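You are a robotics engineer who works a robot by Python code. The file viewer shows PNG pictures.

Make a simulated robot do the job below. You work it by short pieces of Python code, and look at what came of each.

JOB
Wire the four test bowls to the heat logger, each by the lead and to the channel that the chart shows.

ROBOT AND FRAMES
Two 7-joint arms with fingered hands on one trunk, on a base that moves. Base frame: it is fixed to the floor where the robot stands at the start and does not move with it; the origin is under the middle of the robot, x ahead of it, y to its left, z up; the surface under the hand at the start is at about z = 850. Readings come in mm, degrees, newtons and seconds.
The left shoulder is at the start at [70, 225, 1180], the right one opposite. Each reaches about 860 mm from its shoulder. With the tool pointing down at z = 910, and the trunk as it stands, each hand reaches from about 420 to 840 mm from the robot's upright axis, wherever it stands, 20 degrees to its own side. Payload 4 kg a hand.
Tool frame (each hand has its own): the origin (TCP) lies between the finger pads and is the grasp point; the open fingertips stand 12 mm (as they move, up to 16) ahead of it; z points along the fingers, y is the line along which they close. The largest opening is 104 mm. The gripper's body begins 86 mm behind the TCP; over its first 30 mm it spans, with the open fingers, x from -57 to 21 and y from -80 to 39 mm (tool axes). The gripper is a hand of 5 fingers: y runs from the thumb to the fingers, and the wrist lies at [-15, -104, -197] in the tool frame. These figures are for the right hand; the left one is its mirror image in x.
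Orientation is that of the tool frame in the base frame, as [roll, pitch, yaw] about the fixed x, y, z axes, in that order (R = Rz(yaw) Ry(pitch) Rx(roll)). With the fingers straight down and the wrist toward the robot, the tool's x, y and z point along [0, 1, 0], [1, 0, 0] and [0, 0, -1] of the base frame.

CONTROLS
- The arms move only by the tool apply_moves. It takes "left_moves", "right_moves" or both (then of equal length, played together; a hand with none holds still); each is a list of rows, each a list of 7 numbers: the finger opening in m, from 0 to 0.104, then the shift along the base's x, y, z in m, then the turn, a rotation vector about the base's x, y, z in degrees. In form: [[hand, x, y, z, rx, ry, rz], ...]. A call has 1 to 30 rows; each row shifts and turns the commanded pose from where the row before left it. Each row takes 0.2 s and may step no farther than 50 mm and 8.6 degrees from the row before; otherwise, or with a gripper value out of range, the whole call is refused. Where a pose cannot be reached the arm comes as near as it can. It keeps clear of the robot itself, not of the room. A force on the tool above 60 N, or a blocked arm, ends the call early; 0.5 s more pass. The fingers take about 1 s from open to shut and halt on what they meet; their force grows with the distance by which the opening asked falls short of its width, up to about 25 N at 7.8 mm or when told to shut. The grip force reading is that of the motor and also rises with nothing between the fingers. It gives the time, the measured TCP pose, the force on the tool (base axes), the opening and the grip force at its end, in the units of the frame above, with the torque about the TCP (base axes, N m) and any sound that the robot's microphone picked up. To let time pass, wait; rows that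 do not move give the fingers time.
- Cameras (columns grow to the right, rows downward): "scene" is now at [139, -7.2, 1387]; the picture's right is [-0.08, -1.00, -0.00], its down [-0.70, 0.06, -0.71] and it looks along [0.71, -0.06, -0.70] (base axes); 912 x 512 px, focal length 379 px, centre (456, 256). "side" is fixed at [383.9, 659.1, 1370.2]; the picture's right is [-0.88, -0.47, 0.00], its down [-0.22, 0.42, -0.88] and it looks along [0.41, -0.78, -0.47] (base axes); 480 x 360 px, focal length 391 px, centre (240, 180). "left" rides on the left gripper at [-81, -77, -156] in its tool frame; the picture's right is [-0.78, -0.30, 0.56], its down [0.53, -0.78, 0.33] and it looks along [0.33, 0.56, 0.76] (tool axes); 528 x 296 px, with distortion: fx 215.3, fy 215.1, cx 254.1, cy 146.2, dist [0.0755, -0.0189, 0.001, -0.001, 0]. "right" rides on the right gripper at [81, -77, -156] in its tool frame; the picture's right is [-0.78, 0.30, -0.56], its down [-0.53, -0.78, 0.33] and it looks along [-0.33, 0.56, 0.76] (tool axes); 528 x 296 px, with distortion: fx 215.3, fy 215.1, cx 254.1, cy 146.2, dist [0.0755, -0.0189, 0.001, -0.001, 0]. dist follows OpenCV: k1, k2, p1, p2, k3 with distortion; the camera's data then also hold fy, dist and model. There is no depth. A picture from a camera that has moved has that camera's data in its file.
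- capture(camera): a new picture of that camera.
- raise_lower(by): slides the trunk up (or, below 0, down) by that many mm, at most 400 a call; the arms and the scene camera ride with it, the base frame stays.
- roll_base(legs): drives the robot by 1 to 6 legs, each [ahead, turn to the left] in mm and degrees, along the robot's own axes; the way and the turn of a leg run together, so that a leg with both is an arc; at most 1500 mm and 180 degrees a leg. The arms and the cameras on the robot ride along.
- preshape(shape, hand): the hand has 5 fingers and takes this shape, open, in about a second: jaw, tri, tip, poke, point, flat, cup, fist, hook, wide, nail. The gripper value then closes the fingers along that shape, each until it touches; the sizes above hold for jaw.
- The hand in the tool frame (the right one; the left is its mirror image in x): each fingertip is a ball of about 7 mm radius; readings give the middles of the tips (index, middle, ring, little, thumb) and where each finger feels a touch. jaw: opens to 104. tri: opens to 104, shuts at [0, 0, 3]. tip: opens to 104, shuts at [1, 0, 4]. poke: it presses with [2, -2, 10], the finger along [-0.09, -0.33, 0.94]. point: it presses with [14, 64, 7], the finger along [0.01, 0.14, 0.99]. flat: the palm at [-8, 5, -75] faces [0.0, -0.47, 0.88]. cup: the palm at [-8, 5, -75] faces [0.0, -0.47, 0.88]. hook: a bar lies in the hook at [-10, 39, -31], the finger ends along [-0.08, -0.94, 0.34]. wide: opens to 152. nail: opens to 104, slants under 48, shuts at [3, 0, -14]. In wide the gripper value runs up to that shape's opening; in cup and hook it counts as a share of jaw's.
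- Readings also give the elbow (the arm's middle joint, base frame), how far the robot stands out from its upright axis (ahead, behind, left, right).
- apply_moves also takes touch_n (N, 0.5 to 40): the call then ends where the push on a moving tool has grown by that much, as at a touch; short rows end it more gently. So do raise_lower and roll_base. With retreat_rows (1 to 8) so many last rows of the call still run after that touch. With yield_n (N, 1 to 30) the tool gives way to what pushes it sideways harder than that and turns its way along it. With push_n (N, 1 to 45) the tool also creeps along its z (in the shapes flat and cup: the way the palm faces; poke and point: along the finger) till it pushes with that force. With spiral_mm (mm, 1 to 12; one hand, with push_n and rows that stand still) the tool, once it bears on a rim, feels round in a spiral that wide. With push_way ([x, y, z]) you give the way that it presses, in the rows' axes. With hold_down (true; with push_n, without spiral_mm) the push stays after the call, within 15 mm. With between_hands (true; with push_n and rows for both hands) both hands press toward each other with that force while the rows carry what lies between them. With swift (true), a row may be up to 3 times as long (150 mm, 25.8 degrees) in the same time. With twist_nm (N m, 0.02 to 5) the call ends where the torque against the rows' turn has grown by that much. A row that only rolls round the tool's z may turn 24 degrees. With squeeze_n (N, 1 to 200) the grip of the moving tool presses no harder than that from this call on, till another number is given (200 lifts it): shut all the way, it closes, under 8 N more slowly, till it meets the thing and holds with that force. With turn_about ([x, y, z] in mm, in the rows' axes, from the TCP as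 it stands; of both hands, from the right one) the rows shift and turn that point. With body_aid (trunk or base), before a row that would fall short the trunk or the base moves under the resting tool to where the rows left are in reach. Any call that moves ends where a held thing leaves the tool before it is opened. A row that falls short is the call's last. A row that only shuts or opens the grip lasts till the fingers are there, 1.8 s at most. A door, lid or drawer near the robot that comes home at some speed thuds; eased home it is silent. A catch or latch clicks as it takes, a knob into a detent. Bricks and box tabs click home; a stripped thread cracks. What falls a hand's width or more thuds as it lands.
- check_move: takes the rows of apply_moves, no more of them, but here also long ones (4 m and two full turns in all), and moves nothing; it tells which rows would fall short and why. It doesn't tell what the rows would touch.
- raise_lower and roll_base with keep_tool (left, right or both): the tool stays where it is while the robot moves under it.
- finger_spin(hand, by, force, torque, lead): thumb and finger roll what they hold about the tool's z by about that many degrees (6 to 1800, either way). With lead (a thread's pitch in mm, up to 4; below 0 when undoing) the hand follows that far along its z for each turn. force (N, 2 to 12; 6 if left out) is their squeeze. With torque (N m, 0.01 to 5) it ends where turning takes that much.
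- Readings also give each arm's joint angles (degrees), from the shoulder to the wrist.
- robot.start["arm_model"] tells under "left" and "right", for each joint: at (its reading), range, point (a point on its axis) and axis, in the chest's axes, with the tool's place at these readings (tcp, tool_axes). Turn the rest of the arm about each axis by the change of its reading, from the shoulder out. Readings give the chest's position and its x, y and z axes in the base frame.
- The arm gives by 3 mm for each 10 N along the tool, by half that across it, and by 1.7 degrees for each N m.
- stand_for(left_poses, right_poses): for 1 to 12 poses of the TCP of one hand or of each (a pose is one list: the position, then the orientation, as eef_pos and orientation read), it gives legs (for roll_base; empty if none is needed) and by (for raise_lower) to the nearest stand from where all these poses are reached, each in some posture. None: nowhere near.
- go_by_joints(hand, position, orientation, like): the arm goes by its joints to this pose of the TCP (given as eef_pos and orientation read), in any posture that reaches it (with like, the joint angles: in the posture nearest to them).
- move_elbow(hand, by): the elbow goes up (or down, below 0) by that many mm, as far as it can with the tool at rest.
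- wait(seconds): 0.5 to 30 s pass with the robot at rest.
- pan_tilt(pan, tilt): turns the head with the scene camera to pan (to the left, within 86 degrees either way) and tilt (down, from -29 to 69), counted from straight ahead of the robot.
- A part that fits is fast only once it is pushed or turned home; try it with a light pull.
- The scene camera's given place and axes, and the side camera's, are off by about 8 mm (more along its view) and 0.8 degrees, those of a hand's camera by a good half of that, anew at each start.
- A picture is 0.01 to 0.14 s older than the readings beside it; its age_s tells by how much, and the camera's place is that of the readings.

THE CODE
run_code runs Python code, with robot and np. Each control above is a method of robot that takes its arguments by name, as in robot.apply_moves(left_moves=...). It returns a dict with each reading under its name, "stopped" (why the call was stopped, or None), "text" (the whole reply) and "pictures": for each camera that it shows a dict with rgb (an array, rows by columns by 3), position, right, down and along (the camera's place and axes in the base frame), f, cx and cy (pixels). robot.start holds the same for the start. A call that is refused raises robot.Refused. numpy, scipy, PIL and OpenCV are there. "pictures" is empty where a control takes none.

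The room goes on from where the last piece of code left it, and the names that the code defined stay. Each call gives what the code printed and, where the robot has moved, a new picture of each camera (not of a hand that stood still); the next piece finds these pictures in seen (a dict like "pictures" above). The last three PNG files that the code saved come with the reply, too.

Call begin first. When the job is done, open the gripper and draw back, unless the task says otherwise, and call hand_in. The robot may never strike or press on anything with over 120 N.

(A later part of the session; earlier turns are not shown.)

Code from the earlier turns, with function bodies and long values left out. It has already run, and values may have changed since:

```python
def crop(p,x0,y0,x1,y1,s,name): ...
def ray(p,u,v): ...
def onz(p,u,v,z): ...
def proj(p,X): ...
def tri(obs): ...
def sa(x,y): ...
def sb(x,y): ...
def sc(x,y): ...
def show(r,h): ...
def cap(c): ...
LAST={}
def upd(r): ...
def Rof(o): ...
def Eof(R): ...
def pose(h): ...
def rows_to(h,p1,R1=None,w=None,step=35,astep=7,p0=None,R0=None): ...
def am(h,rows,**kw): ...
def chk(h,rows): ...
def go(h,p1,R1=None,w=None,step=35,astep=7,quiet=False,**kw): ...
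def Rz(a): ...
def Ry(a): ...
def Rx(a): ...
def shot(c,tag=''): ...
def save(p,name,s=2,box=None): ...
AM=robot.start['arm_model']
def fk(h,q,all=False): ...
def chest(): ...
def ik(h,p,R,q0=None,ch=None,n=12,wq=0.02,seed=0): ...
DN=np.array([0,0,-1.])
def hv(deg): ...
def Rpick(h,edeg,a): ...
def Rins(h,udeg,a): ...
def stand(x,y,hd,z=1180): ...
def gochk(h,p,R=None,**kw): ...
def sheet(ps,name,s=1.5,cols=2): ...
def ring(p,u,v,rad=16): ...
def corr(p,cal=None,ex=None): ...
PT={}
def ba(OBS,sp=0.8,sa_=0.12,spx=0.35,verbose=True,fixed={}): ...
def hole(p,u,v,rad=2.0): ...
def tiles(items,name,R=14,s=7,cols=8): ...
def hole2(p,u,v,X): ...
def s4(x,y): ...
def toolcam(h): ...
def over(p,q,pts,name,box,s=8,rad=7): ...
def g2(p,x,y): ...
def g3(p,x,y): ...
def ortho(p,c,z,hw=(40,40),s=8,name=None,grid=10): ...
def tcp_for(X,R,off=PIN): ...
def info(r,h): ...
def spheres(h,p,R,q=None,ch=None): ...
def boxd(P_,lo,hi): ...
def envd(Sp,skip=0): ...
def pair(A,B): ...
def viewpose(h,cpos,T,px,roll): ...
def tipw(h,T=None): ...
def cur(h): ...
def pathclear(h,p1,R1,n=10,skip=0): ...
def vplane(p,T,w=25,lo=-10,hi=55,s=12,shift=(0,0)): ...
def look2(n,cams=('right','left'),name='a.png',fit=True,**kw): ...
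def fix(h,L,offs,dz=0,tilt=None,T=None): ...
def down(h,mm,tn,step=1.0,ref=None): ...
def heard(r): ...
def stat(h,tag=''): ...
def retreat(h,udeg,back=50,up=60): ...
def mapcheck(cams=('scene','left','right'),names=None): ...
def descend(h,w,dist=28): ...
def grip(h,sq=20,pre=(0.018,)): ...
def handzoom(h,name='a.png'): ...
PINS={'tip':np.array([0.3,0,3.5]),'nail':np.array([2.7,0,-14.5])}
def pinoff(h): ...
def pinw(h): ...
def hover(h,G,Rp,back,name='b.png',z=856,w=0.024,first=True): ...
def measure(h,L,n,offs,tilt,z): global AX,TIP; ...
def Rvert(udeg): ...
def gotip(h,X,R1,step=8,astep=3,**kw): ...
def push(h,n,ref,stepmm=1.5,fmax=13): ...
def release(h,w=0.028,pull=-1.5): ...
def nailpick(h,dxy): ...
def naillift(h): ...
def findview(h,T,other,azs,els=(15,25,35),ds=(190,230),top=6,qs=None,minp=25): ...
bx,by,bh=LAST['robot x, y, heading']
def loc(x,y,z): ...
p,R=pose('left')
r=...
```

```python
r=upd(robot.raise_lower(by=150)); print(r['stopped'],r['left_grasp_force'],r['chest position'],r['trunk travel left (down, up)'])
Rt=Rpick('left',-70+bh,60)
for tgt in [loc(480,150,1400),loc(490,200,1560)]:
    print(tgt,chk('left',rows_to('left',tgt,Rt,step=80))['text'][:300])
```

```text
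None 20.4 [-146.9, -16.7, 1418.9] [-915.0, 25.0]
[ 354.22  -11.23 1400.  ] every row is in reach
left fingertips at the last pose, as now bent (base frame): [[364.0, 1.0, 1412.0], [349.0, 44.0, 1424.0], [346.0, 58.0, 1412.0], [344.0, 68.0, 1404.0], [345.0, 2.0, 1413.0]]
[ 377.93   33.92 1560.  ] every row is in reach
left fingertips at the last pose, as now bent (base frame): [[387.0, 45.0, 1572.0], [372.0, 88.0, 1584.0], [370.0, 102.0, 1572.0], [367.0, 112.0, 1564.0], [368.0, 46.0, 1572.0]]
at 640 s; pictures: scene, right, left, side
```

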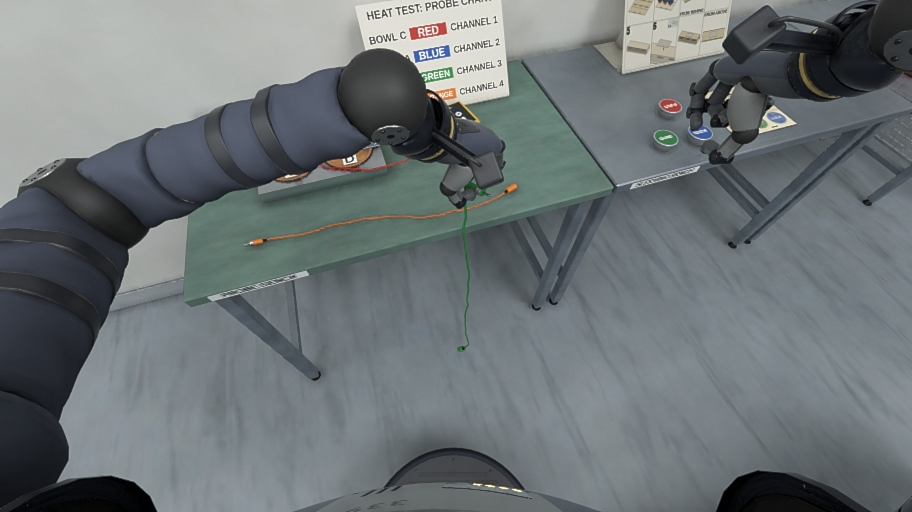

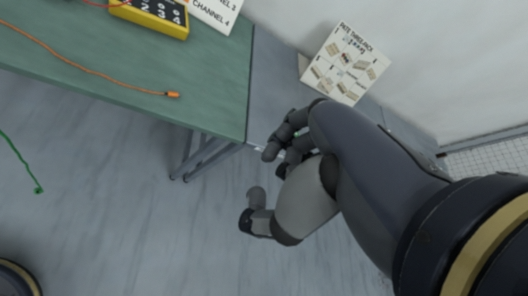

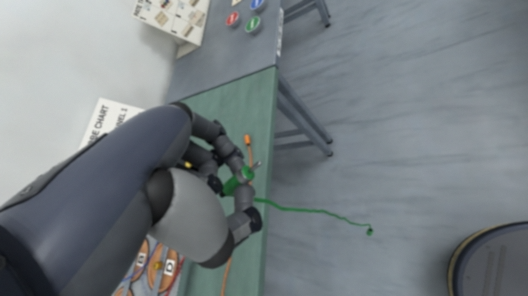

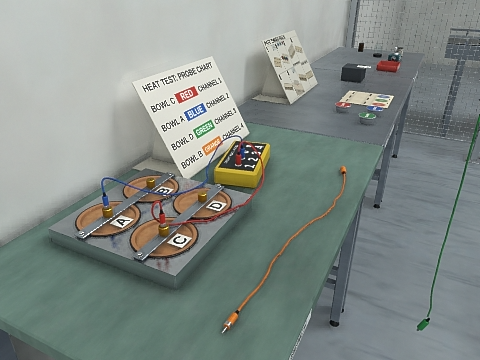

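```python
r=go('left',loc(490,200,1560),Rt,w=0.0,step=20,astep=4)
print(r['left_grasp_force'],r['left_touch'],r['left_elbow'])
upd(robot.wait(seconds=2)); handzoom('left'); ps=shot('scene'); pd=shot('side')
```

```text
left at [ 375.9   33.2 1561.6] err 2.7 mm 0.2 deg F [0.3, -0.3, -1.2] w 7.6 J [78.3, 58.9, -24.4, 118.9, 81.3, -82.2, 95.9]
19.7 [[-2.4, 7.1, -16.9], None, None, None, [-3.0, -4.2, -18.1]] [234.1, 393.6, 1402.8]
at 651 s; pictures: scene, left, side, a.png
```

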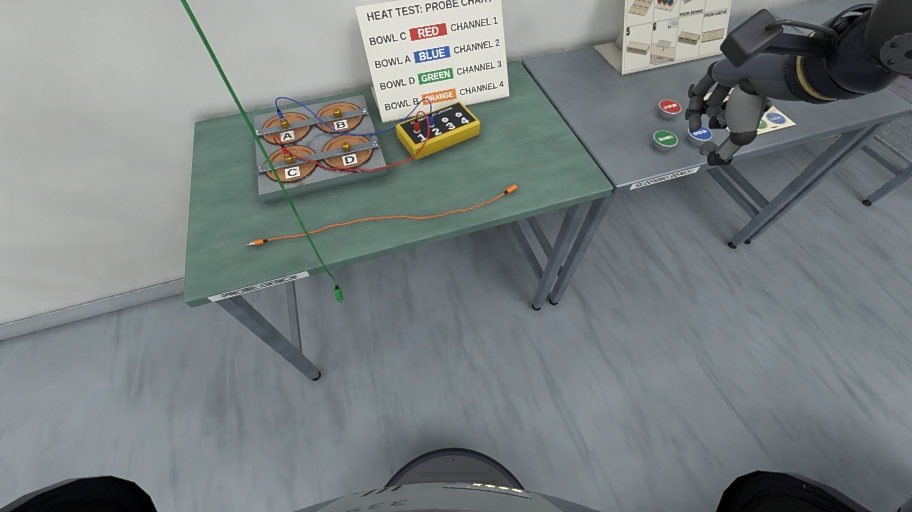

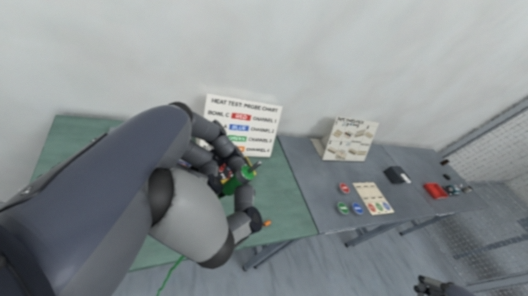

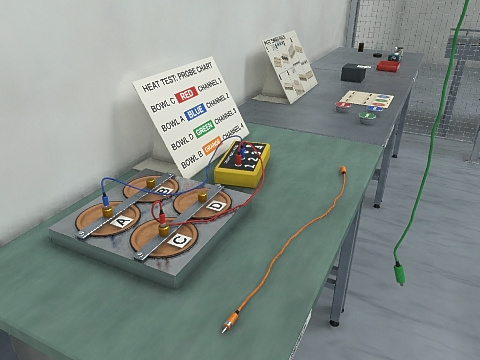

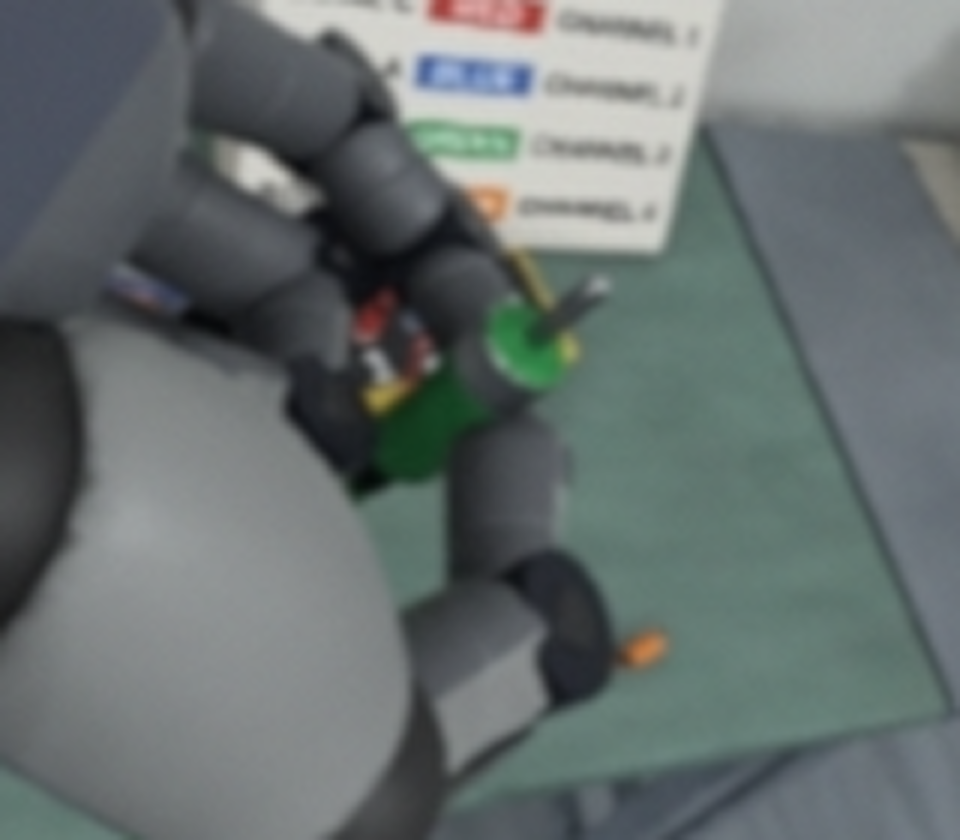

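```python
try: print(tri([(ps,(340,303)),(pd,(402,286))]))
except Exception as e: print(e)
r=upd(robot.roll_base(legs=[[360,26.4]])); print(r['stopped'],r['robot x, y, heading'],r['left_grasp_force'],pinw('left'),heard(r))
bx,by,bh=r['robot x, y, heading']
upd(robot.wait(seconds=2))
```

```text
not enough values to unpack (expected 3, got 2)
stopped in leg 1: the held thing left the tool; the commanded pose is now the measured one [198.2, -38.6, 10.1] 18.5 [ 638.6   254.59 1570.31] ['heard: thud']
at 657 s; pictures: scene, right, left, side
```

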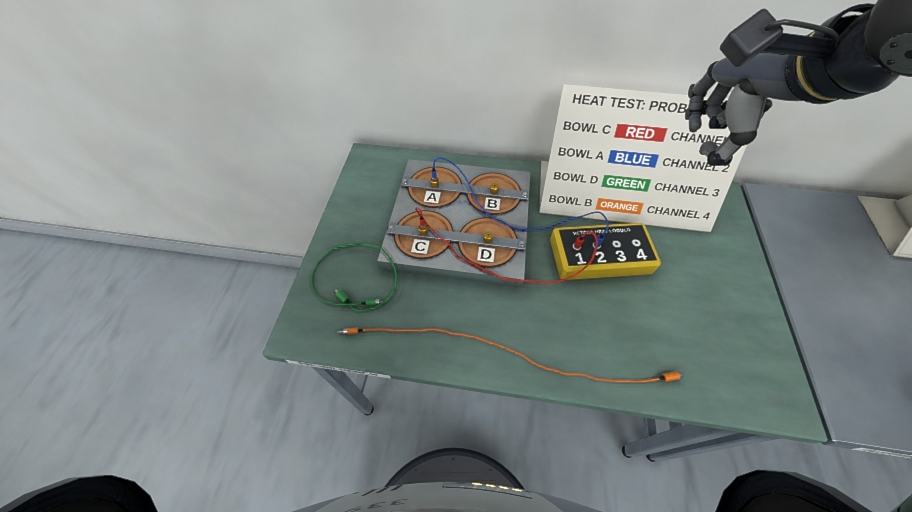

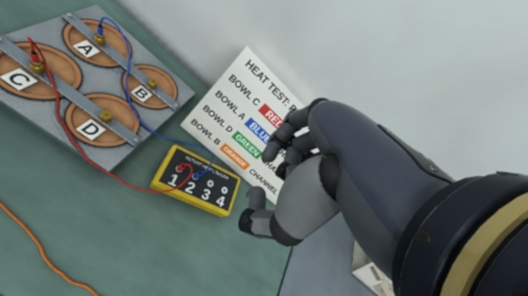

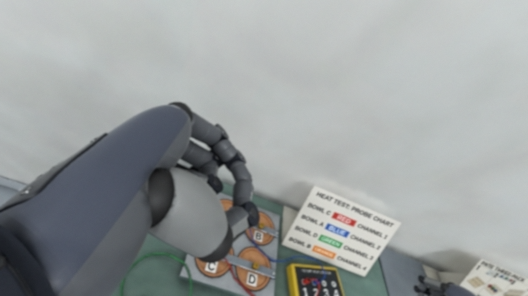

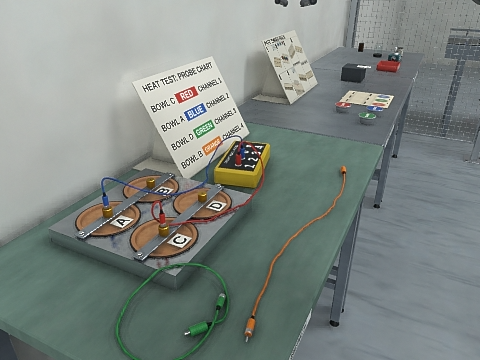

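```python
r=upd(robot.raise_lower(by=-180)); print(r['chest position'],pose('right')[0],pose('left')[0])
upd(robot.pan_tilt(pan=20,tilt=52))
ps=shot('scene'); pd=shot('side')
ortho(ps,(680,270),856,(170,170),3,'a.png',grid=50); ortho(pd,(680,270),856,(170,170),3,'b.png',grid=50);
```

```text
[196.6, -36.9, 1244.9] [ 722.7 -248.5 1120.4] [ 643.9  244.5 1381.4]
at 661 s; pictures: scene, right, left, side, a.png, b.png
```

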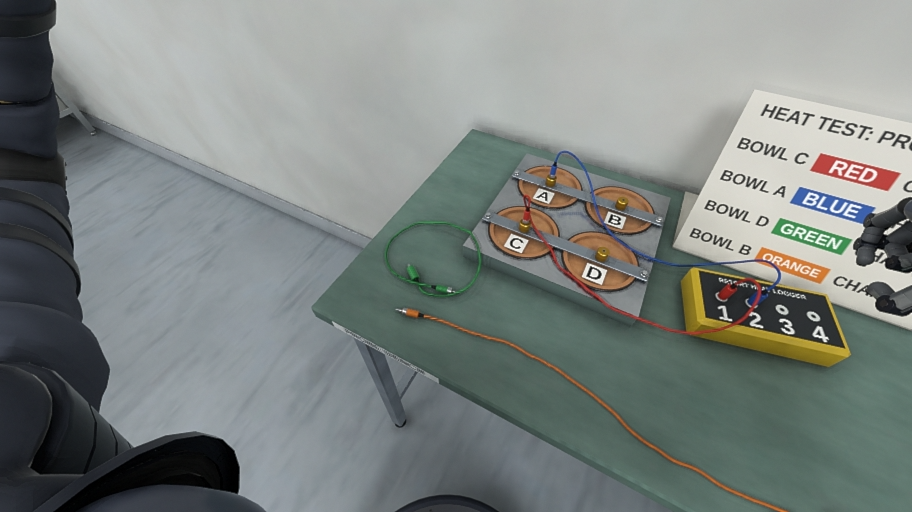

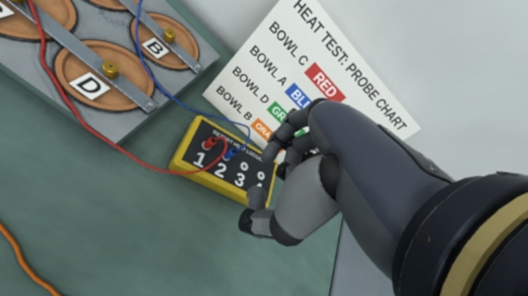

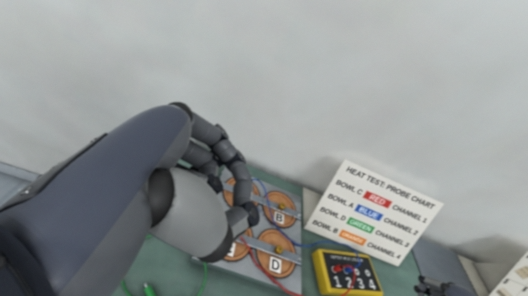

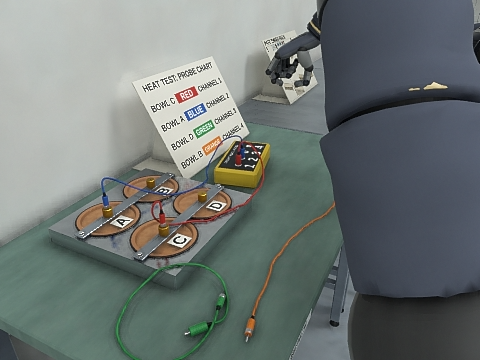

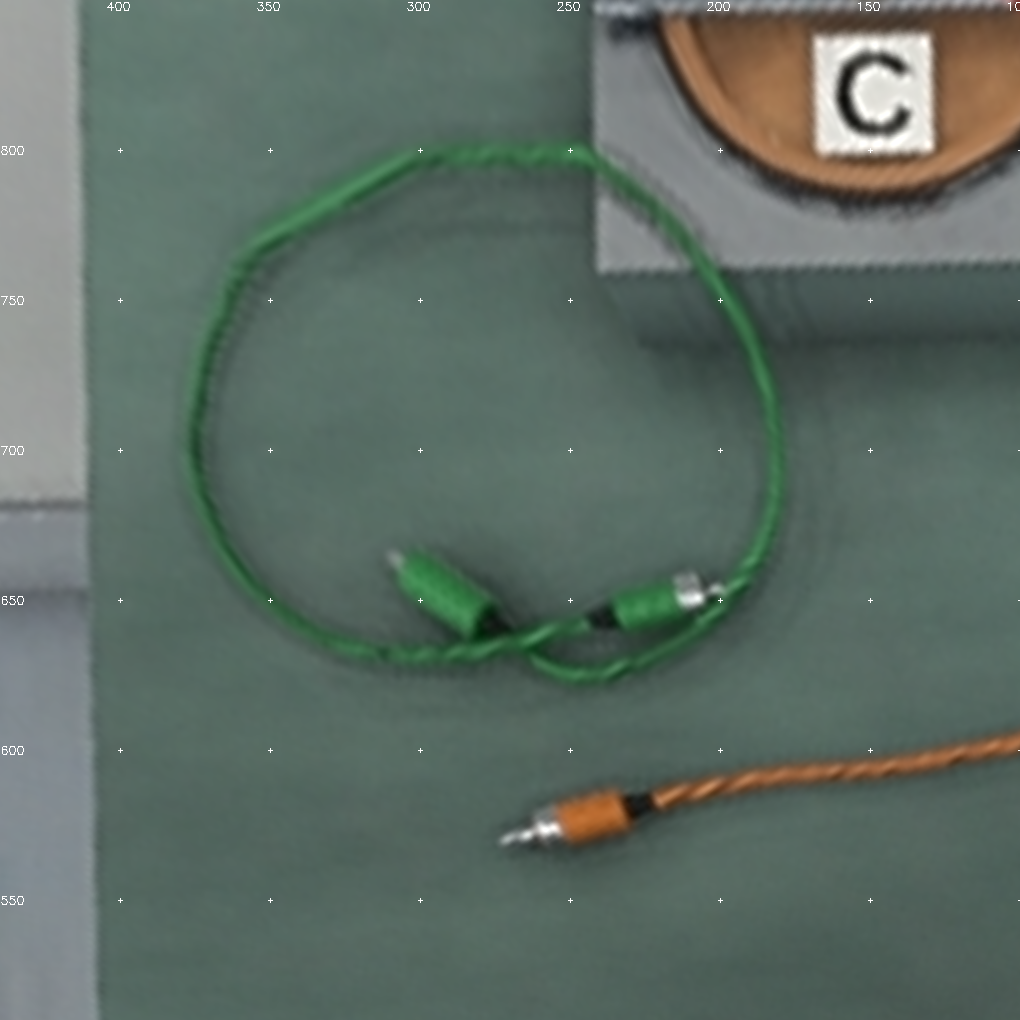

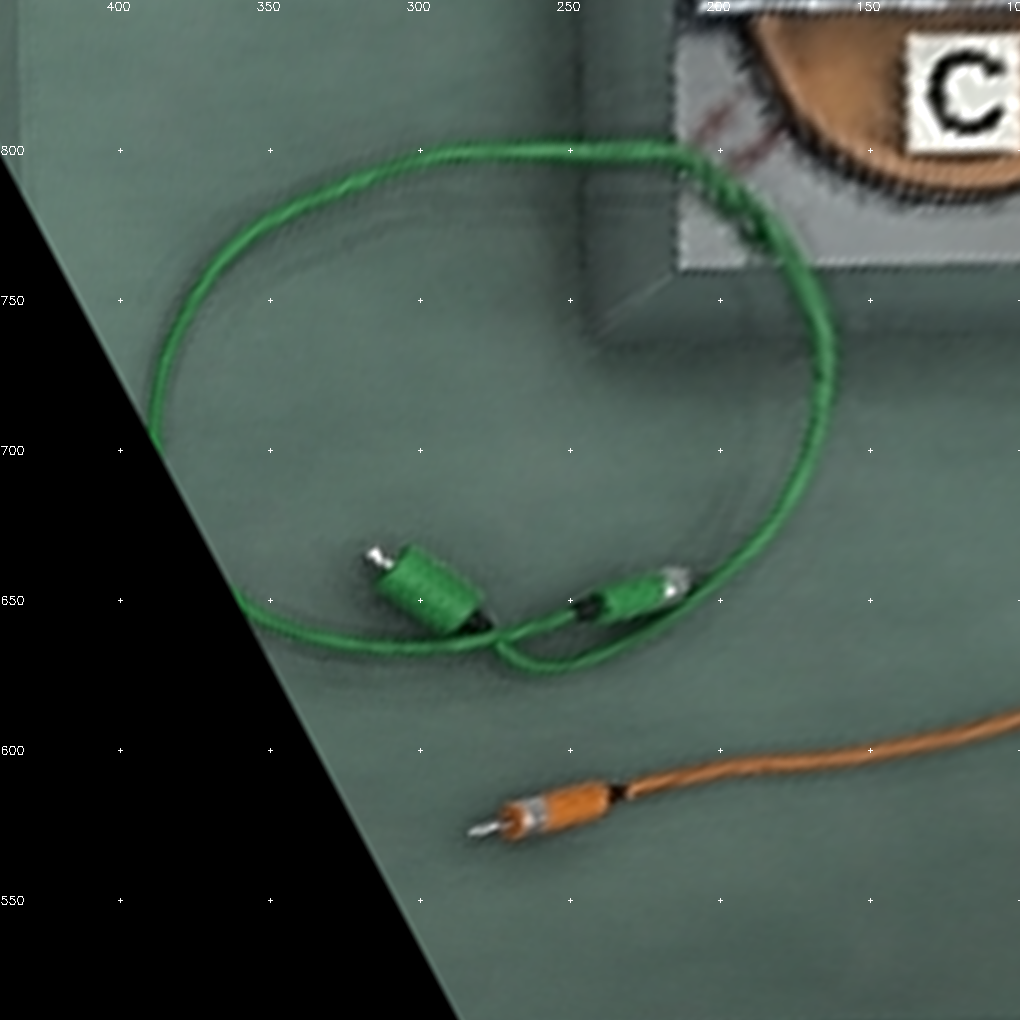

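```python
print(LAST['robot x, y, heading'],LAST['chest position'],LAST['right_joint angles'],LAST['left_joint angles'])
Go=np.array([578,251,856.]); 
for ch_ in [chest(),stand(264,-27,10,1240),stand(264,-87,10,1240),stand(250,-30,15,1200)]:
    print('--',ch_[0])
    Rp=Rpick('right',100,30); print('pick',ik('right',tcp_for(Go,Rp,PINS['nail']),Rp,ch=ch_)[:1])
    for u in (0,15,-15):
        Ri=Rins('right',u,30); pp=tcp_for(PT['B']+[0,0,15],Ri,PINS['nail']); s=ik('right',pp,Ri,ch=ch_)[0]; print('ins',u,s,envd(spheres('right',pp,Ri,s[2],ch_),3))
```

```text
[198.3, -38.6, 10.1] [197.0, -36.9, 1244.8] [63.8, 71.3, -44.9, 126.1, 66.7, -86.5, 47.7] [77.4, 59.0, -23.9, 119.2, 81.1, -82.0, 95.7]
-- [ 197.   -36.9 1244.8]
pick [(np.float64(0.0), 21, array([ 34.,  -2., -77.,  90.,  -2., -67.,  95.]), array([ 485., -181.,  975.]))]
ins 0 (np.float64(0.0), 46, array([ 65.,  23., -81.,  56.,  57., -10., -56.]), array([ 604., -305., 1116.])) (-6, 'blueA2')
ins 15 (np.float64(0.0), 43, array([ 65.,  22., -78.,  45., -45.,  23.,  39.]), array([ 607., -296., 1118.])) (-6, 'blueA2')
ins -15 (np.float64(0.0), 40, array([ 55.,  17., -62.,  59.,  12., -27., -24.]), array([ 584., -278., 1070.])) (-10, 'blueA2')
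-- [ 264.  -27. 1240.]
pick [(np.float64(0.0), 20, array([ 23.,  -3., -77.,  98., -11., -74.,  93.]), array([ 498., -176.,  940.]))]
ins 0 (np.float64(0.0), 54, array([ 52.,  31., -66.,  79.,  31., -23., -40.]), array([ 632., -345., 1067.])) (-6, 'blueA2')
ins 15 (np.float64(0.0), 56, array([ 58.,  33., -73.,  72., -83.,  17.,  75.]), array([ 644., -356., 1095.])) (-6, 'blueA2')
ins -15 (np.float64(0.0), 47, array([ 46.,  24., -57.,  81.,   5., -38., -21.]), array([ 618., -312., 1033.])) (-10, 'blueA2')
-- [ 264.  -87. 1240.]
pick [(np.float64(0.0), 10, array([ 28., -13., -79.,  85., -10., -72.,  97.]), array([ 506., -180.,  962.]))]
ins 0 (np.float64(0.0), 42, array([ 49.,  19., -57.,  73.,  27., -27., -47.]), array([ 630., -346., 1039.])) (-6, 'blueA2')
ins 15 (np.float64(0.0), 48, array([ 61.,  25., -76.,  67., -96.,  15.,  89.]), array([ 659., -371., 1094.])) (-6, 'blueA2')
ins -15 (np.float64(0.0), 38, array([ 49.,  15., -60.,  74.,   0., -40., -18.]), array([ 630., -321., 1036.])) (-10, 'blueA2')
-- [ 250.  -30. 1200.]
pick [(np.float64(0.0), 21, array([ 23.,  -2., -70., 105., -11., -81.,  89.]), array([ 499., -165.,  900.]))]
ins 0 (np.float64(0.0), 57, array([ 46.,  34., -50.,  84.,  37., -31., -52.]), array([ 626., -341., 1015.])) (-10, 'plugs12')
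ins 15 (np.float64(0.0), 64, array([ 60.,  41., -71.,  78., -90.,  19.,  87.]), array([ 650., -366., 1076.])) (-6, 'blueA2')
ins -15 (np.float64(0.0), 48, array([ 40.,  25., -41.,  87.,  10., -45., -35.]), array([ 610., -297.,  977.])) (-10, 'blueA2')
at 661 s; pictures: none, as the robot has not moved
```

```python
Ri=Rins('right',5,30); pp=tcp_for(PT['B']+[0,0,15],Ri,PINS['nail']); s=ik('right',pp,Ri)[0]; print(s)
oth=spheres('right',pp,Ri,s[2])
import time; t0=time.time()
VB=findview('left',PT['B']+[0,0,10],oth,azs=(108,118),els=(25,35),ds=(200,240),top=8,qs=np.array([40,30,-30,80,30,-30,20.])); print(time.time()-t0)
```

```text
(np.float64(0.0), 46, array([ 64.,  23., -77.,  53., -85.,  12.,  82.]), array([ 602., -304., 1111.]))
0 (118, 35, 240, (470, 70), 100) [ 847.  -13. 1054.] [ -92.  -40. -156.] 20 [ 61.   0. -30.  46.  87. -89. 152.] (43, 'redC') 32
1 candidates
0.9208297729492188
at 661 s; pictures: none, as the robot has not moved
```

```python
def findview2(h,T,other,azs,els=(15,25,35),ds=(190,230),top=6,qs=None,minp=25,ch=None,nmax=150):
    out=[]; pxs=[(400,150),(450,150),(400,60),(400,240),(330,50),(250,40),(160,50),(330,260),(470,70),(470,240),(340,150)]
    if h=='right': pxs=[(508-a,b) for a,b in pxs]
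    c,C=ch if ch is not None else chest(); sh=c+C@np.array(AM[h]['point'][1])
    for az in azs:
      for el in els:
        for d in ds:
          cpos=np.array(T)+d*(hv(az)*np.cos(np.radians(el))-DN*np.sin(np.radians(el)))
          for px in pxs:
            for roll in range(-180,180,20):
                p,R=viewpose(h,cpos,T,px,roll); Sp=spheres(h,p,R); dw=np.linalg.norm(Sp[8,:3]-sh)
                if dw>650: continue
                e=envd(Sp)[0]; pr=pair(Sp,other)
                if e>minp and pr>minp: out.append((min(e,pr,45)-d*0.1,az,el,d,px,roll,p,R))
    out.sort(key=lambda x:-x[0]); res=[]
    for o in out[:nmax]:
        s=ik(h,o[6],o[7],np.array(LAST[h+'_joint angles']) if qs is None else qs,ch=ch)[0]
        if s[0]<1 and s[1]>12:
            Sp=spheres(h,o[6],o[7],s[2],ch); e=envd(Sp); pr=pair(Sp,other)
            if e[0]>minp and pr>minp:
                res.append((o[6],o[7],s[2])); print(len(res)-1,o[1:6],o[6].round(),Eof(o[7]).round(),s[1],s[2],e,pr)
                if len(res)>=top: break
    print(len(out),'candidates'); return res
q0L=np.array([50,30,-30,80,30,-30,20.])
for ch_ in [chest(),stand(260,-27,10,1240)]:
    s=ik('right',pp,Ri,ch=ch_)[0]; oth=spheres('right',pp,Ri,s[2],ch_); print(ch_[0])
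    VB=findview2('left',PT['B']+[0,0,10],oth,azs=(105,118,150),els=(25,35,45),ds=(200,240,280),top=8,qs=q0L,ch=ch_)
```

```text
[ 197.   -36.9 1244.8]
0 (150, 45, 200, (470, 70), 0) [1046.   64. 1060.] [157. -50.  44.] 13 [ 78. -10. -61.  16.  88. -18. -86.] (46, 'blueA') 70
1 (150, 35, 240, (400, 150), 0) [ 987.   29. 1059.] [154. -50.  26.] 28 [ 72.   5. -64.  43. 103. -27. -98.] (49, 'redC') 48
2 (150, 35, 240, (450, 150), -20) [ 997.   69. 1068.] [136. -38.  51.] 31 [ 66.   8. -57.  50.  95. -16. -80.] (48, 'redC') 74
3 (150, 35, 240, (450, 150), 0) [ 986.   30. 1084.] [143. -54.  34.] 31 [  71.    8.  -66.   49.  113.  -20. -107.] (47, 'redC') 68
4 (150, 35, 240, (450, 150), 20) [ 967.   -9. 1087.] [165. -66.   4.] 28 [  69.    5.  -59.   50.  102.  -31. -119.] (46, 'redC') 53
5 (150, 35, 240, (400, 60), 20) [ 995.   61. 1078.] [171. -65.  23.] 32 [ 73.   9. -72.  56.  49. -22. -52.] (49, 'redC') 69
6 (150, 35, 240, (400, 60), 40) [ 982.   20. 1091.] [-149.  -73.  -27.] 31 [ 74.   8. -75.  59.  56. -21. -73.] (47, 'redC') 53
7 (150, 35, 240, (470, 70), 0) [ 997.   92. 1084.] [141. -52.  56.] 35 [ 69.  12. -67.  59.  32. -15. -21.] (48, 'redC') 95
294 candidates
[ 260.  -27. 1240.]
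0 (118, 45, 200, (470, 70), 40) [1004.  -44. 1084.] [-161.  -69.  -55.] 19 [ 82.  -4. -81.  25. -33.  56.  16.] (61, 'blueA') 53
1 (150, 45, 200, (450, 150), 0) [1035.    2. 1056.] [157. -48.  24.] 26 [ 72.   3. -64.  49.  87. -28. -81.] (57, 'blueA') 63
2 (150, 45, 200, (450, 150), 20) [1016.  -37. 1058.] [175. -57.  -5.] 24 [  75.    1.  -70.   48.   98.  -33. -103.] (59, 'redC') 49
3 (150, 45, 200, (470, 70), 0) [1046.   64. 1060.] [157. -50.  44.] 30 [ 69.   7. -65.  59.  36. -28. -28.] (46, 'blueA') 70
4 (150, 45, 200, (470, 70), 20) [1040.   18. 1077.] [169. -62.  19.] 30 [ 74.   7. -73.  58.  54. -23. -53.] (59, 'redC') 70
5 (150, 45, 200, (470, 70), 40) [1021.  -28. 1084.] [-161.  -69.  -23.] 28 [ 75.   5. -75.  59.  72. -24. -85.] (57, 'redC') 51
6 (150, 45, 200, (470, 240), -20) [1025.  -22. 1060.] [142. -37.  27.] 22 [  68.   -1.  -52.   39.  109.  -37. -104.] (57, 'redC') 57
7 (150, 45, 200, (470, 240), 0) [1000.  -58. 1056.] [155. -48.   4.] 18 [  72.   -5.  -54.   35.  108.  -48. -116.] (57, 'redC') 52
506 candidates
at 661 s; pictures: none, as the robot has not moved
```

```python
s=ik('right',pp,Ri)[0]; oth=spheres('right',pp,Ri,s[2])
VB=findview2('left',PT['B']+[0,0,10],oth,azs=(140,150),els=(28,35),ds=(215,240),top=8,qs=q0L)
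Rp=Rpick('right',100,30); pk=tcp_for(Go,Rp,PINS['nail']); sp=ik('right',pk,Rp)[0]; Spk=spheres('right',pk,Rp,sp[2])
pk2=pk+[0,0,90]; Spk2=spheres('right',pk2,Rp,ik('right',pk2,Rp,sp[2])[0][2])
for k,(p_,R_,q_) in enumerate(VB[:4]):
    for off in ([0,0,0],[-60,100,150],[-100,150,200],[-120,200,180]):
        s=ik('left',p_+off,R_,q_)[0]; S=spheres('left',p_+off,R_,s[2]); print(k,off,s,pair(S,Spk),pair(S,Spk2))
```

```text
0 (140, 35, 240, (400, 150), 0) [ 994.   28. 1059.] [154. -50.  16.] 17 [  75.   -6.  -42.   19.  105.  -47. -127.] (47, 'redC') 52
1 (140, 35, 240, (450, 150), -20) [1010.   66. 1068.] [136. -38.  41.] 21 [  69.   -2.  -35.   27.  107.  -38. -116.] (45, 'redC') 80
2 (140, 35, 240, (450, 150), 20) [ 967.   -6. 1087.] [165. -66.  -6.] 27 [ 80.   4. -81.  37. -32.  40.  32.] (45, 'redC') 55
3 (140, 35, 240, (400, 60), 20) [1007.   58. 1078.] [171. -65.  13.] 29 [  75.    6.  -70.   45.   96.  -22. -103.] (46, 'redC') 71
4 (140, 35, 240, (400, 60), 40) [ 986.   20. 1091.] [-149.  -73.  -37.] 31 [  75.    8.  -73.   51.  100.  -23. -121.] (45, 'redC') 59
5 (150, 35, 240, (400, 150), 0) [ 987.   29. 1059.] [154. -50.  26.] 28 [ 72.   5. -64.  43. 103. -27. -98.] (49, 'redC') 48
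6 (150, 35, 240, (450, 150), -20) [ 997.   69. 1068.] [136. -38.  51.] 31 [ 66.   8. -57.  50.  95. -16. -80.] (48, 'redC') 74
7 (150, 35, 240, (450, 150), 0) [ 986.   30. 1084.] [143. -54.  34.] 31 [  71.    8.  -66.   49.  113.  -20. -107.] (47, 'redC') 68
84 candidates
0 [0, 0, 0] (np.float64(0.0), 16, array([  74.,   -7.,  -36.,   19.,   99.,  -48., -126.]), array([ 548.,  205., 1171.])) 66 -18
0 [-60, 100, 150] (np.float64(0.0), 39, array([ 75.,  16., -39.,  58.,  93., -58., -94.]), array([ 520.,  330., 1176.])) 84 11
0 [-100, 150, 200] (np.float64(0.0), 47, array([ 76.,  24., -36.,  66.,  95., -64., -88.]), array([ 500.,  372., 1187.])) 108 43
0 [-120, 200, 180] (np.float64(0.0), 47, array([ 71.,  29., -32.,  69.,  97., -68., -91.]), array([ 477.,  397., 1167.])) 110 56
1 [0, 0, 0] (np.float64(0.0), 20, array([  68.,   -3.,  -29.,   27.,  101.,  -39., -115.]), array([ 537.,  226., 1138.])) 30 -40
1 [-60, 100, 150] (np.float64(0.0), 40, array([ 69.,  17., -32.,  61.,  89., -48., -79.]), array([ 509.,  338., 1149.])) 69 5
1 [-100, 150, 200] (np.float64(0.0), 47, array([ 70.,  24., -27.,  68.,  89., -56., -73.]), array([ 491.,  374., 1158.])) 93 35
1 [-120, 200, 180] (np.float64(0.0), 51, array([ 65.,  28., -21.,  70.,  91., -60., -77.]), array([ 471.,  391., 1138.])) 96 49
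2 [0, 0, 0] (np.float64(0.0), 26, array([ 77.,   3., -73.,  37., -42.,  41.,  35.]), array([ 544.,  255., 1177.])) 68 -19
2 [-60, 100, 150] (np.float64(0.0), 49, array([ 86.,  26., -68.,  65., -53.,  46.,  60.]), array([ 504.,  375., 1232.])) 137 66
2 [-100, 150, 200] (np.float64(0.0), 57, array([ 88.,  34., -64.,  72., -54.,  51.,  67.]), array([ 474.,  415., 1245.])) 164 98
2 [-120, 200, 180] (np.float64(0.0), 62, array([ 85.,  41., -62.,  76., -50.,  53.,  62.]), array([ 444.,  445., 1231.])) 176 117
3 [0, 0, 0] (np.float64(0.0), 28, array([  72.,    5.,  -61.,   45.,   88.,  -26., -102.]), array([ 536.,  264., 1151.])) 47 -30
3 [-60, 100, 150] (np.float64(0.0), 47, array([ 79.,  24., -54.,  69.,  81., -43., -84.]), array([ 504.,  369., 1196.])) 113 45
3 [-100, 150, 200] (np.float64(0.0), 55, array([ 80.,  32., -49.,  77.,  84., -50., -83.]), array([ 479.,  406., 1209.])) 139 77
3 [-120, 200, 180] (np.float64(0.0), 59, array([ 73.,  36., -41.,  80.,  86., -54., -88.]), array([ 455.,  427., 1181.])) 136 85
at 661 s; pictures: none, as the robot has not moved
```

```python
pV,RV,qV=VB[6]; pS=pV+[-150,260,230]
print(ik('left',pS,RV,qV)[0], pathclear('left',pS,RV))
r=gochk('left',pS,RV,w=0.02)
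print(LAST['left_elbow'],pair(cur('left'),Spk2))
Rp=Rpick('right',100,30)
p1=tcp_for(Go+[0,-30,130],Rp,PINS['nail']); print(pathclear('right',p1,Rp), chk('right',rows_to('right',p1,Rp,step=60))['text'][:200])
```

```text
(np.float64(0.0), 60, array([ 67.,  42., -26.,  81.,  91., -55., -62.]), array([ 424.,  449., 1165.])) ((261, 'table'), 398)
left at [ 847.3  327.9 1298.9] err 1.7 mm 0.4 deg F [0.5, -0.7, 0.4] w 19.8 J [68.7, 43.3, -28.9, 80.9, 93.4, -52.8, -62.9]
[418.7, 456.1, 1174.0] 115
((108, 'table'), 120) every row is in reach
right fingertips at the last pose, as now bent (base frame): [[598.0, 223.0, 985.0], [579.0, 193.0, 1008.0], [579.0, 175.0, 1007.0], [581.0, 162.0, 1008.0], [558.0, 215.0, 986.0]
at 665 s; pictures: scene, left, side
```

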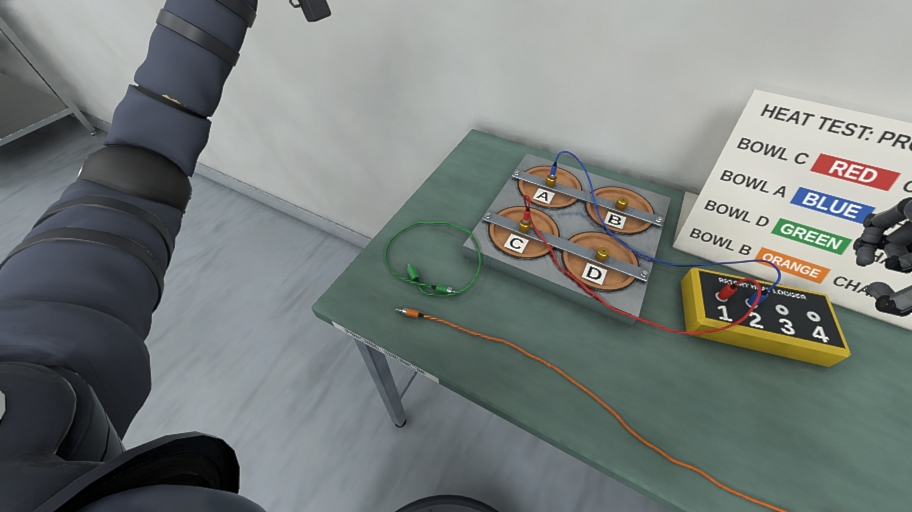

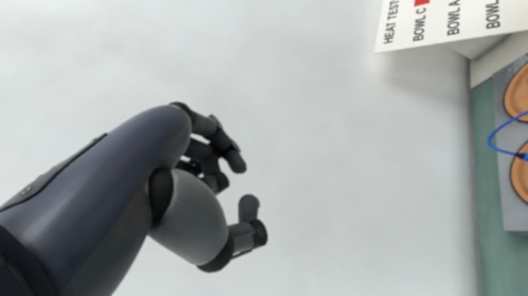

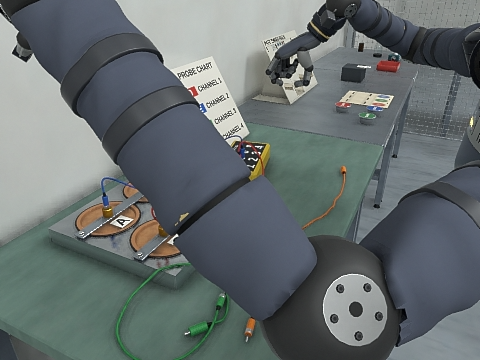

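```python
r=gochk('right',p1,Rp,w=0.024); print(LAST['right_shape'],LAST['right_elbow'])
upd(robot.wait(seconds=0.5)); p=shot('right'); ortho(p,(645,260),856,(50,75),6,'a.png')
hover('right',Go,Rp,hv(100),first=True)
```

```text
right at [577.1 227.  970.5] err 2.0 mm 0.5 deg F [-0.5, -0.2, 0.4] w 24.7 J [51.3, 1.4, -77.3, 108.3, 14.7, -85.7, 100.0]
nail [560.9, -189.0, 1037.7]
right at [581.5 241.2 914.3] err 2.8 mm 0.2 deg F [0.1, -0.1, -1.1] w 24.7 J [47.1, 1.0, -81.1, 101.0, 9.4, -77.8, 101.7]
right at [574.8 255.6 867. ] err 2.5 mm 0.2 deg F [0.1, -0.5, -0.9] w 24.7 J [43.9, -1.0, -84.1, 93.6, 5.0, -71.6, 103.6]
pinch [575.77 250.54 881.  ] elbow [526.8, -177.6, 1008.8]
at 672 s; pictures: scene, right, side, a.png, b.png
```

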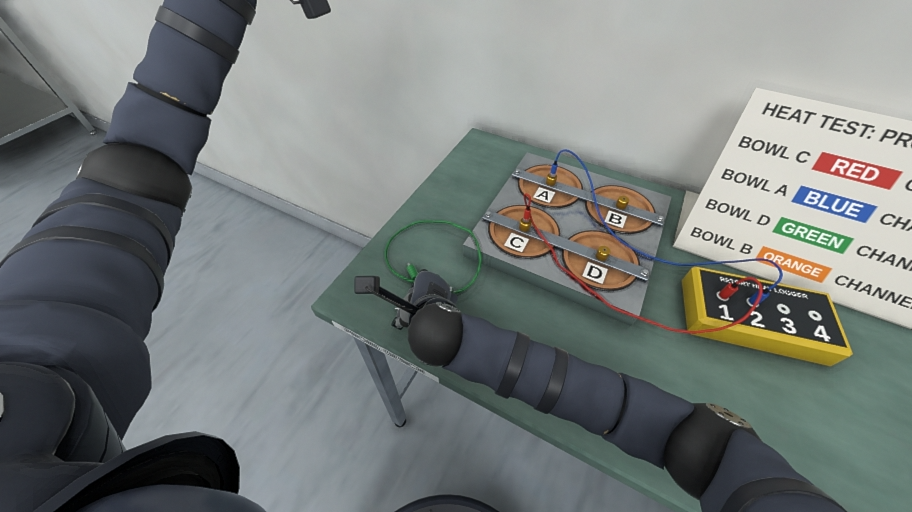

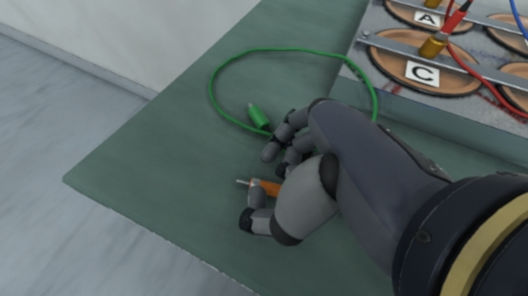

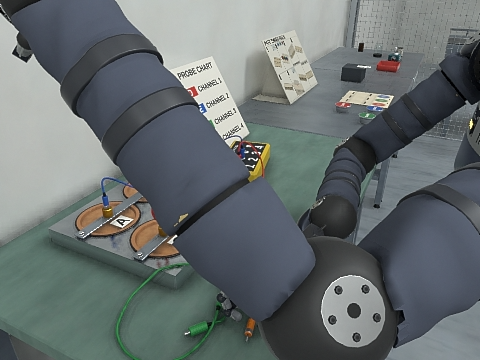

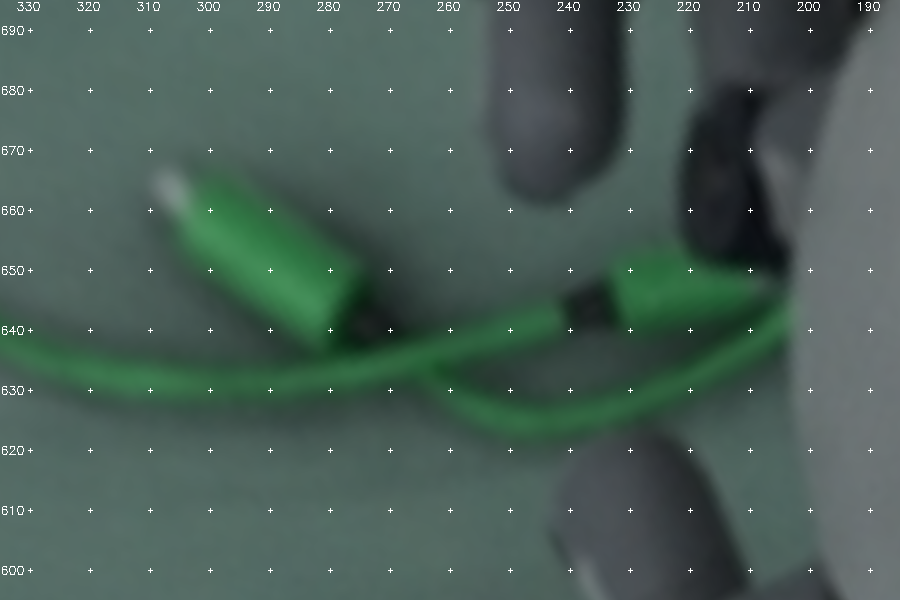

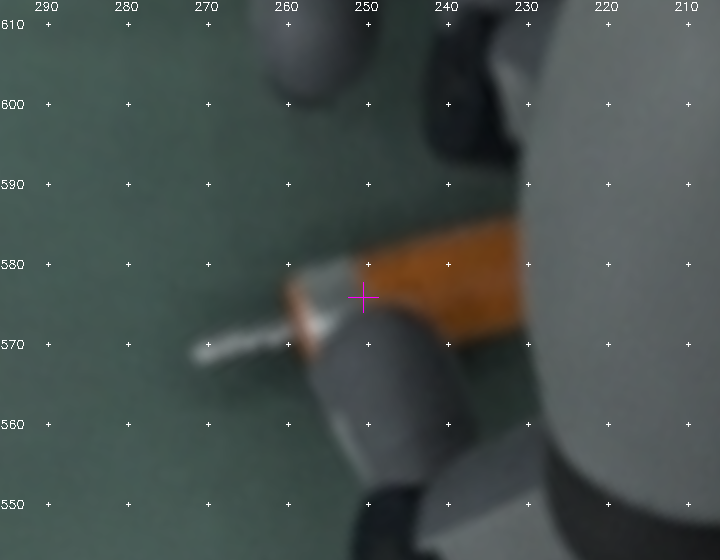

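```python
h='right'
Rp=Rpick('right',103,30); Go=np.array([576.4,244,856.])
AXn=np.array([np.cos(np.radians(30)),0,np.sin(np.radians(30))]); TIPn=np.array([2.5,2,-12.5])+29*AXn
WP=[(np.array([590,215,990.]),Rpick('right',108,10)),(np.array([680,40,1060.]),Rins('right',-55,85)),(np.array([860,-50,1090.]),Rins('right',-35,70)),(np.array([1000,-10,1050.]),Rins('right',-15,50)),(PT['B']+[0,0,45],Rins('right',5,30))]
q=np.array(LAST['right_joint angles']); SL=cur('left')
for X,R_ in WP:
    p_=X-R_@TIPn; s=ik(h,p_,R_,q)[0]; q=s[2]; S=spheres(h,p_,R_,q); print(s,envd(S),pair(S,SL))
rows=[];p0,R0=pose(h)
for X,R_ in WP:
    p_=X-R_@TIPn; rows+=rows_to(h,p_,R_,0.0,80,15,p0=p0,R0=R0); p0,R0=p_,R_
print(len(rows),chk(h,rows)['text'][:500])
```

```text
(np.float64(0.0), 25, array([ 82.,   2., -94., 106.,  43., -84., 103.]), array([ 625., -180., 1195.])) (123, 'table') 113
(np.float64(0.0), 26, array([ 95.,  32., -92., 118.,  59., -75.,  64.]), array([ 617., -352., 1268.])) (142, 'redC') 263
(np.float64(0.0), 49, array([ 86.,  37., -76.,  88.,  65., -66.,   1.]), array([ 609., -376., 1229.])) (146, 'blueA2') 324
(np.float64(0.0), 41, array([ 81.,  18., -69.,  50.,  66., -46., -47.]), array([ 632., -271., 1196.])) (86, 'blueA') 320
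(np.float64(0.0), 48, array([ 63.,  25., -64.,  62.,  72., -23., -82.]), array([ 599., -319., 1109.])) (20, 'blueA2') 367
12 every row is in reach
right fingertips at the last pose, as now bent (base frame): [[981.0, 9.0, 989.0], [960.0, -16.0, 1015.0], [962.0, -19.0, 1033.0], [962.0, -20.0, 1045.0], [984.0, -30.0, 989.0]]
at 672 s; pictures: scene, side
```

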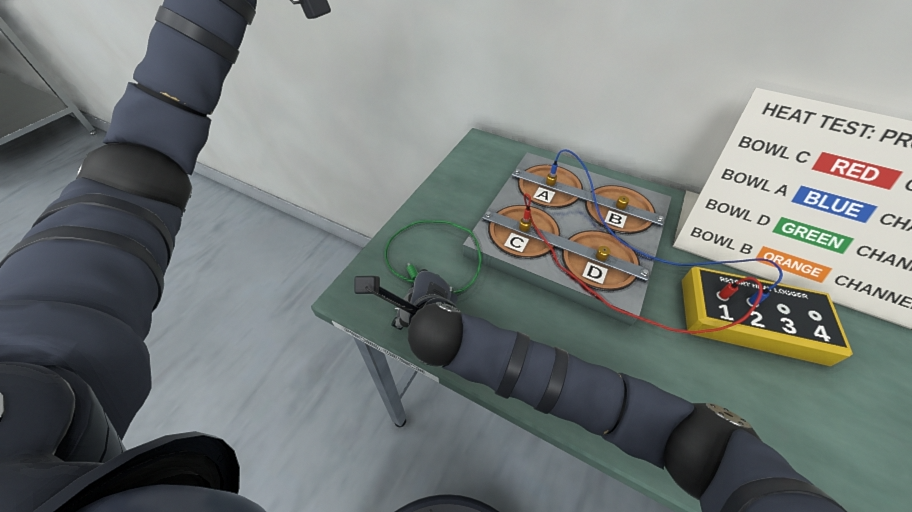

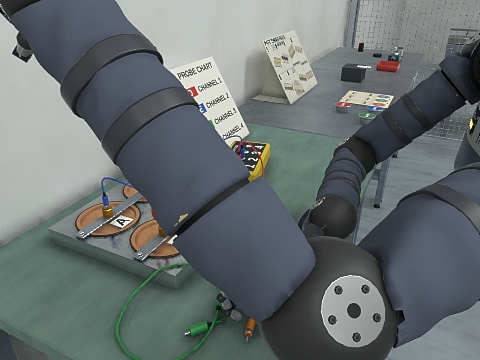

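```python
upd(robot.pan_tilt(pan=-8,tilt=48))
p,R=pose(h); c=pinw(h)
r=am(h,rows_to(h,tcp_for(np.r_[Go[:2],c[2]],Rp,PINS['nail']),Rp,0.024,5,2)); upd(robot.wait(seconds=0.5)); print(pinw(h))
nailpick(h,(Go-pinw(h))[:2])
```

```text
[577.29 244.09 879.51]
STOP stopped in row 13 (right hand): the force on the tool changed by as much as was asked; the commanded pose now lies on the row's line, as far along as the tool got
[575.42 243.69 858.81] [None, [-12.0, 2.8, -23.9], None, None, [-1.5, -21.2, -8.0]] [-0.9, 0.0, 0.8]
[575.39 243.89 858.51] 6.5 4.9 [[3.1, 4.0, -13.0], None, None, None, [1.6, -8.7, -13.9]] [-0.4, -0.3, 3.5]
at 681 s; pictures: scene, right, side, b.png, a.png
```

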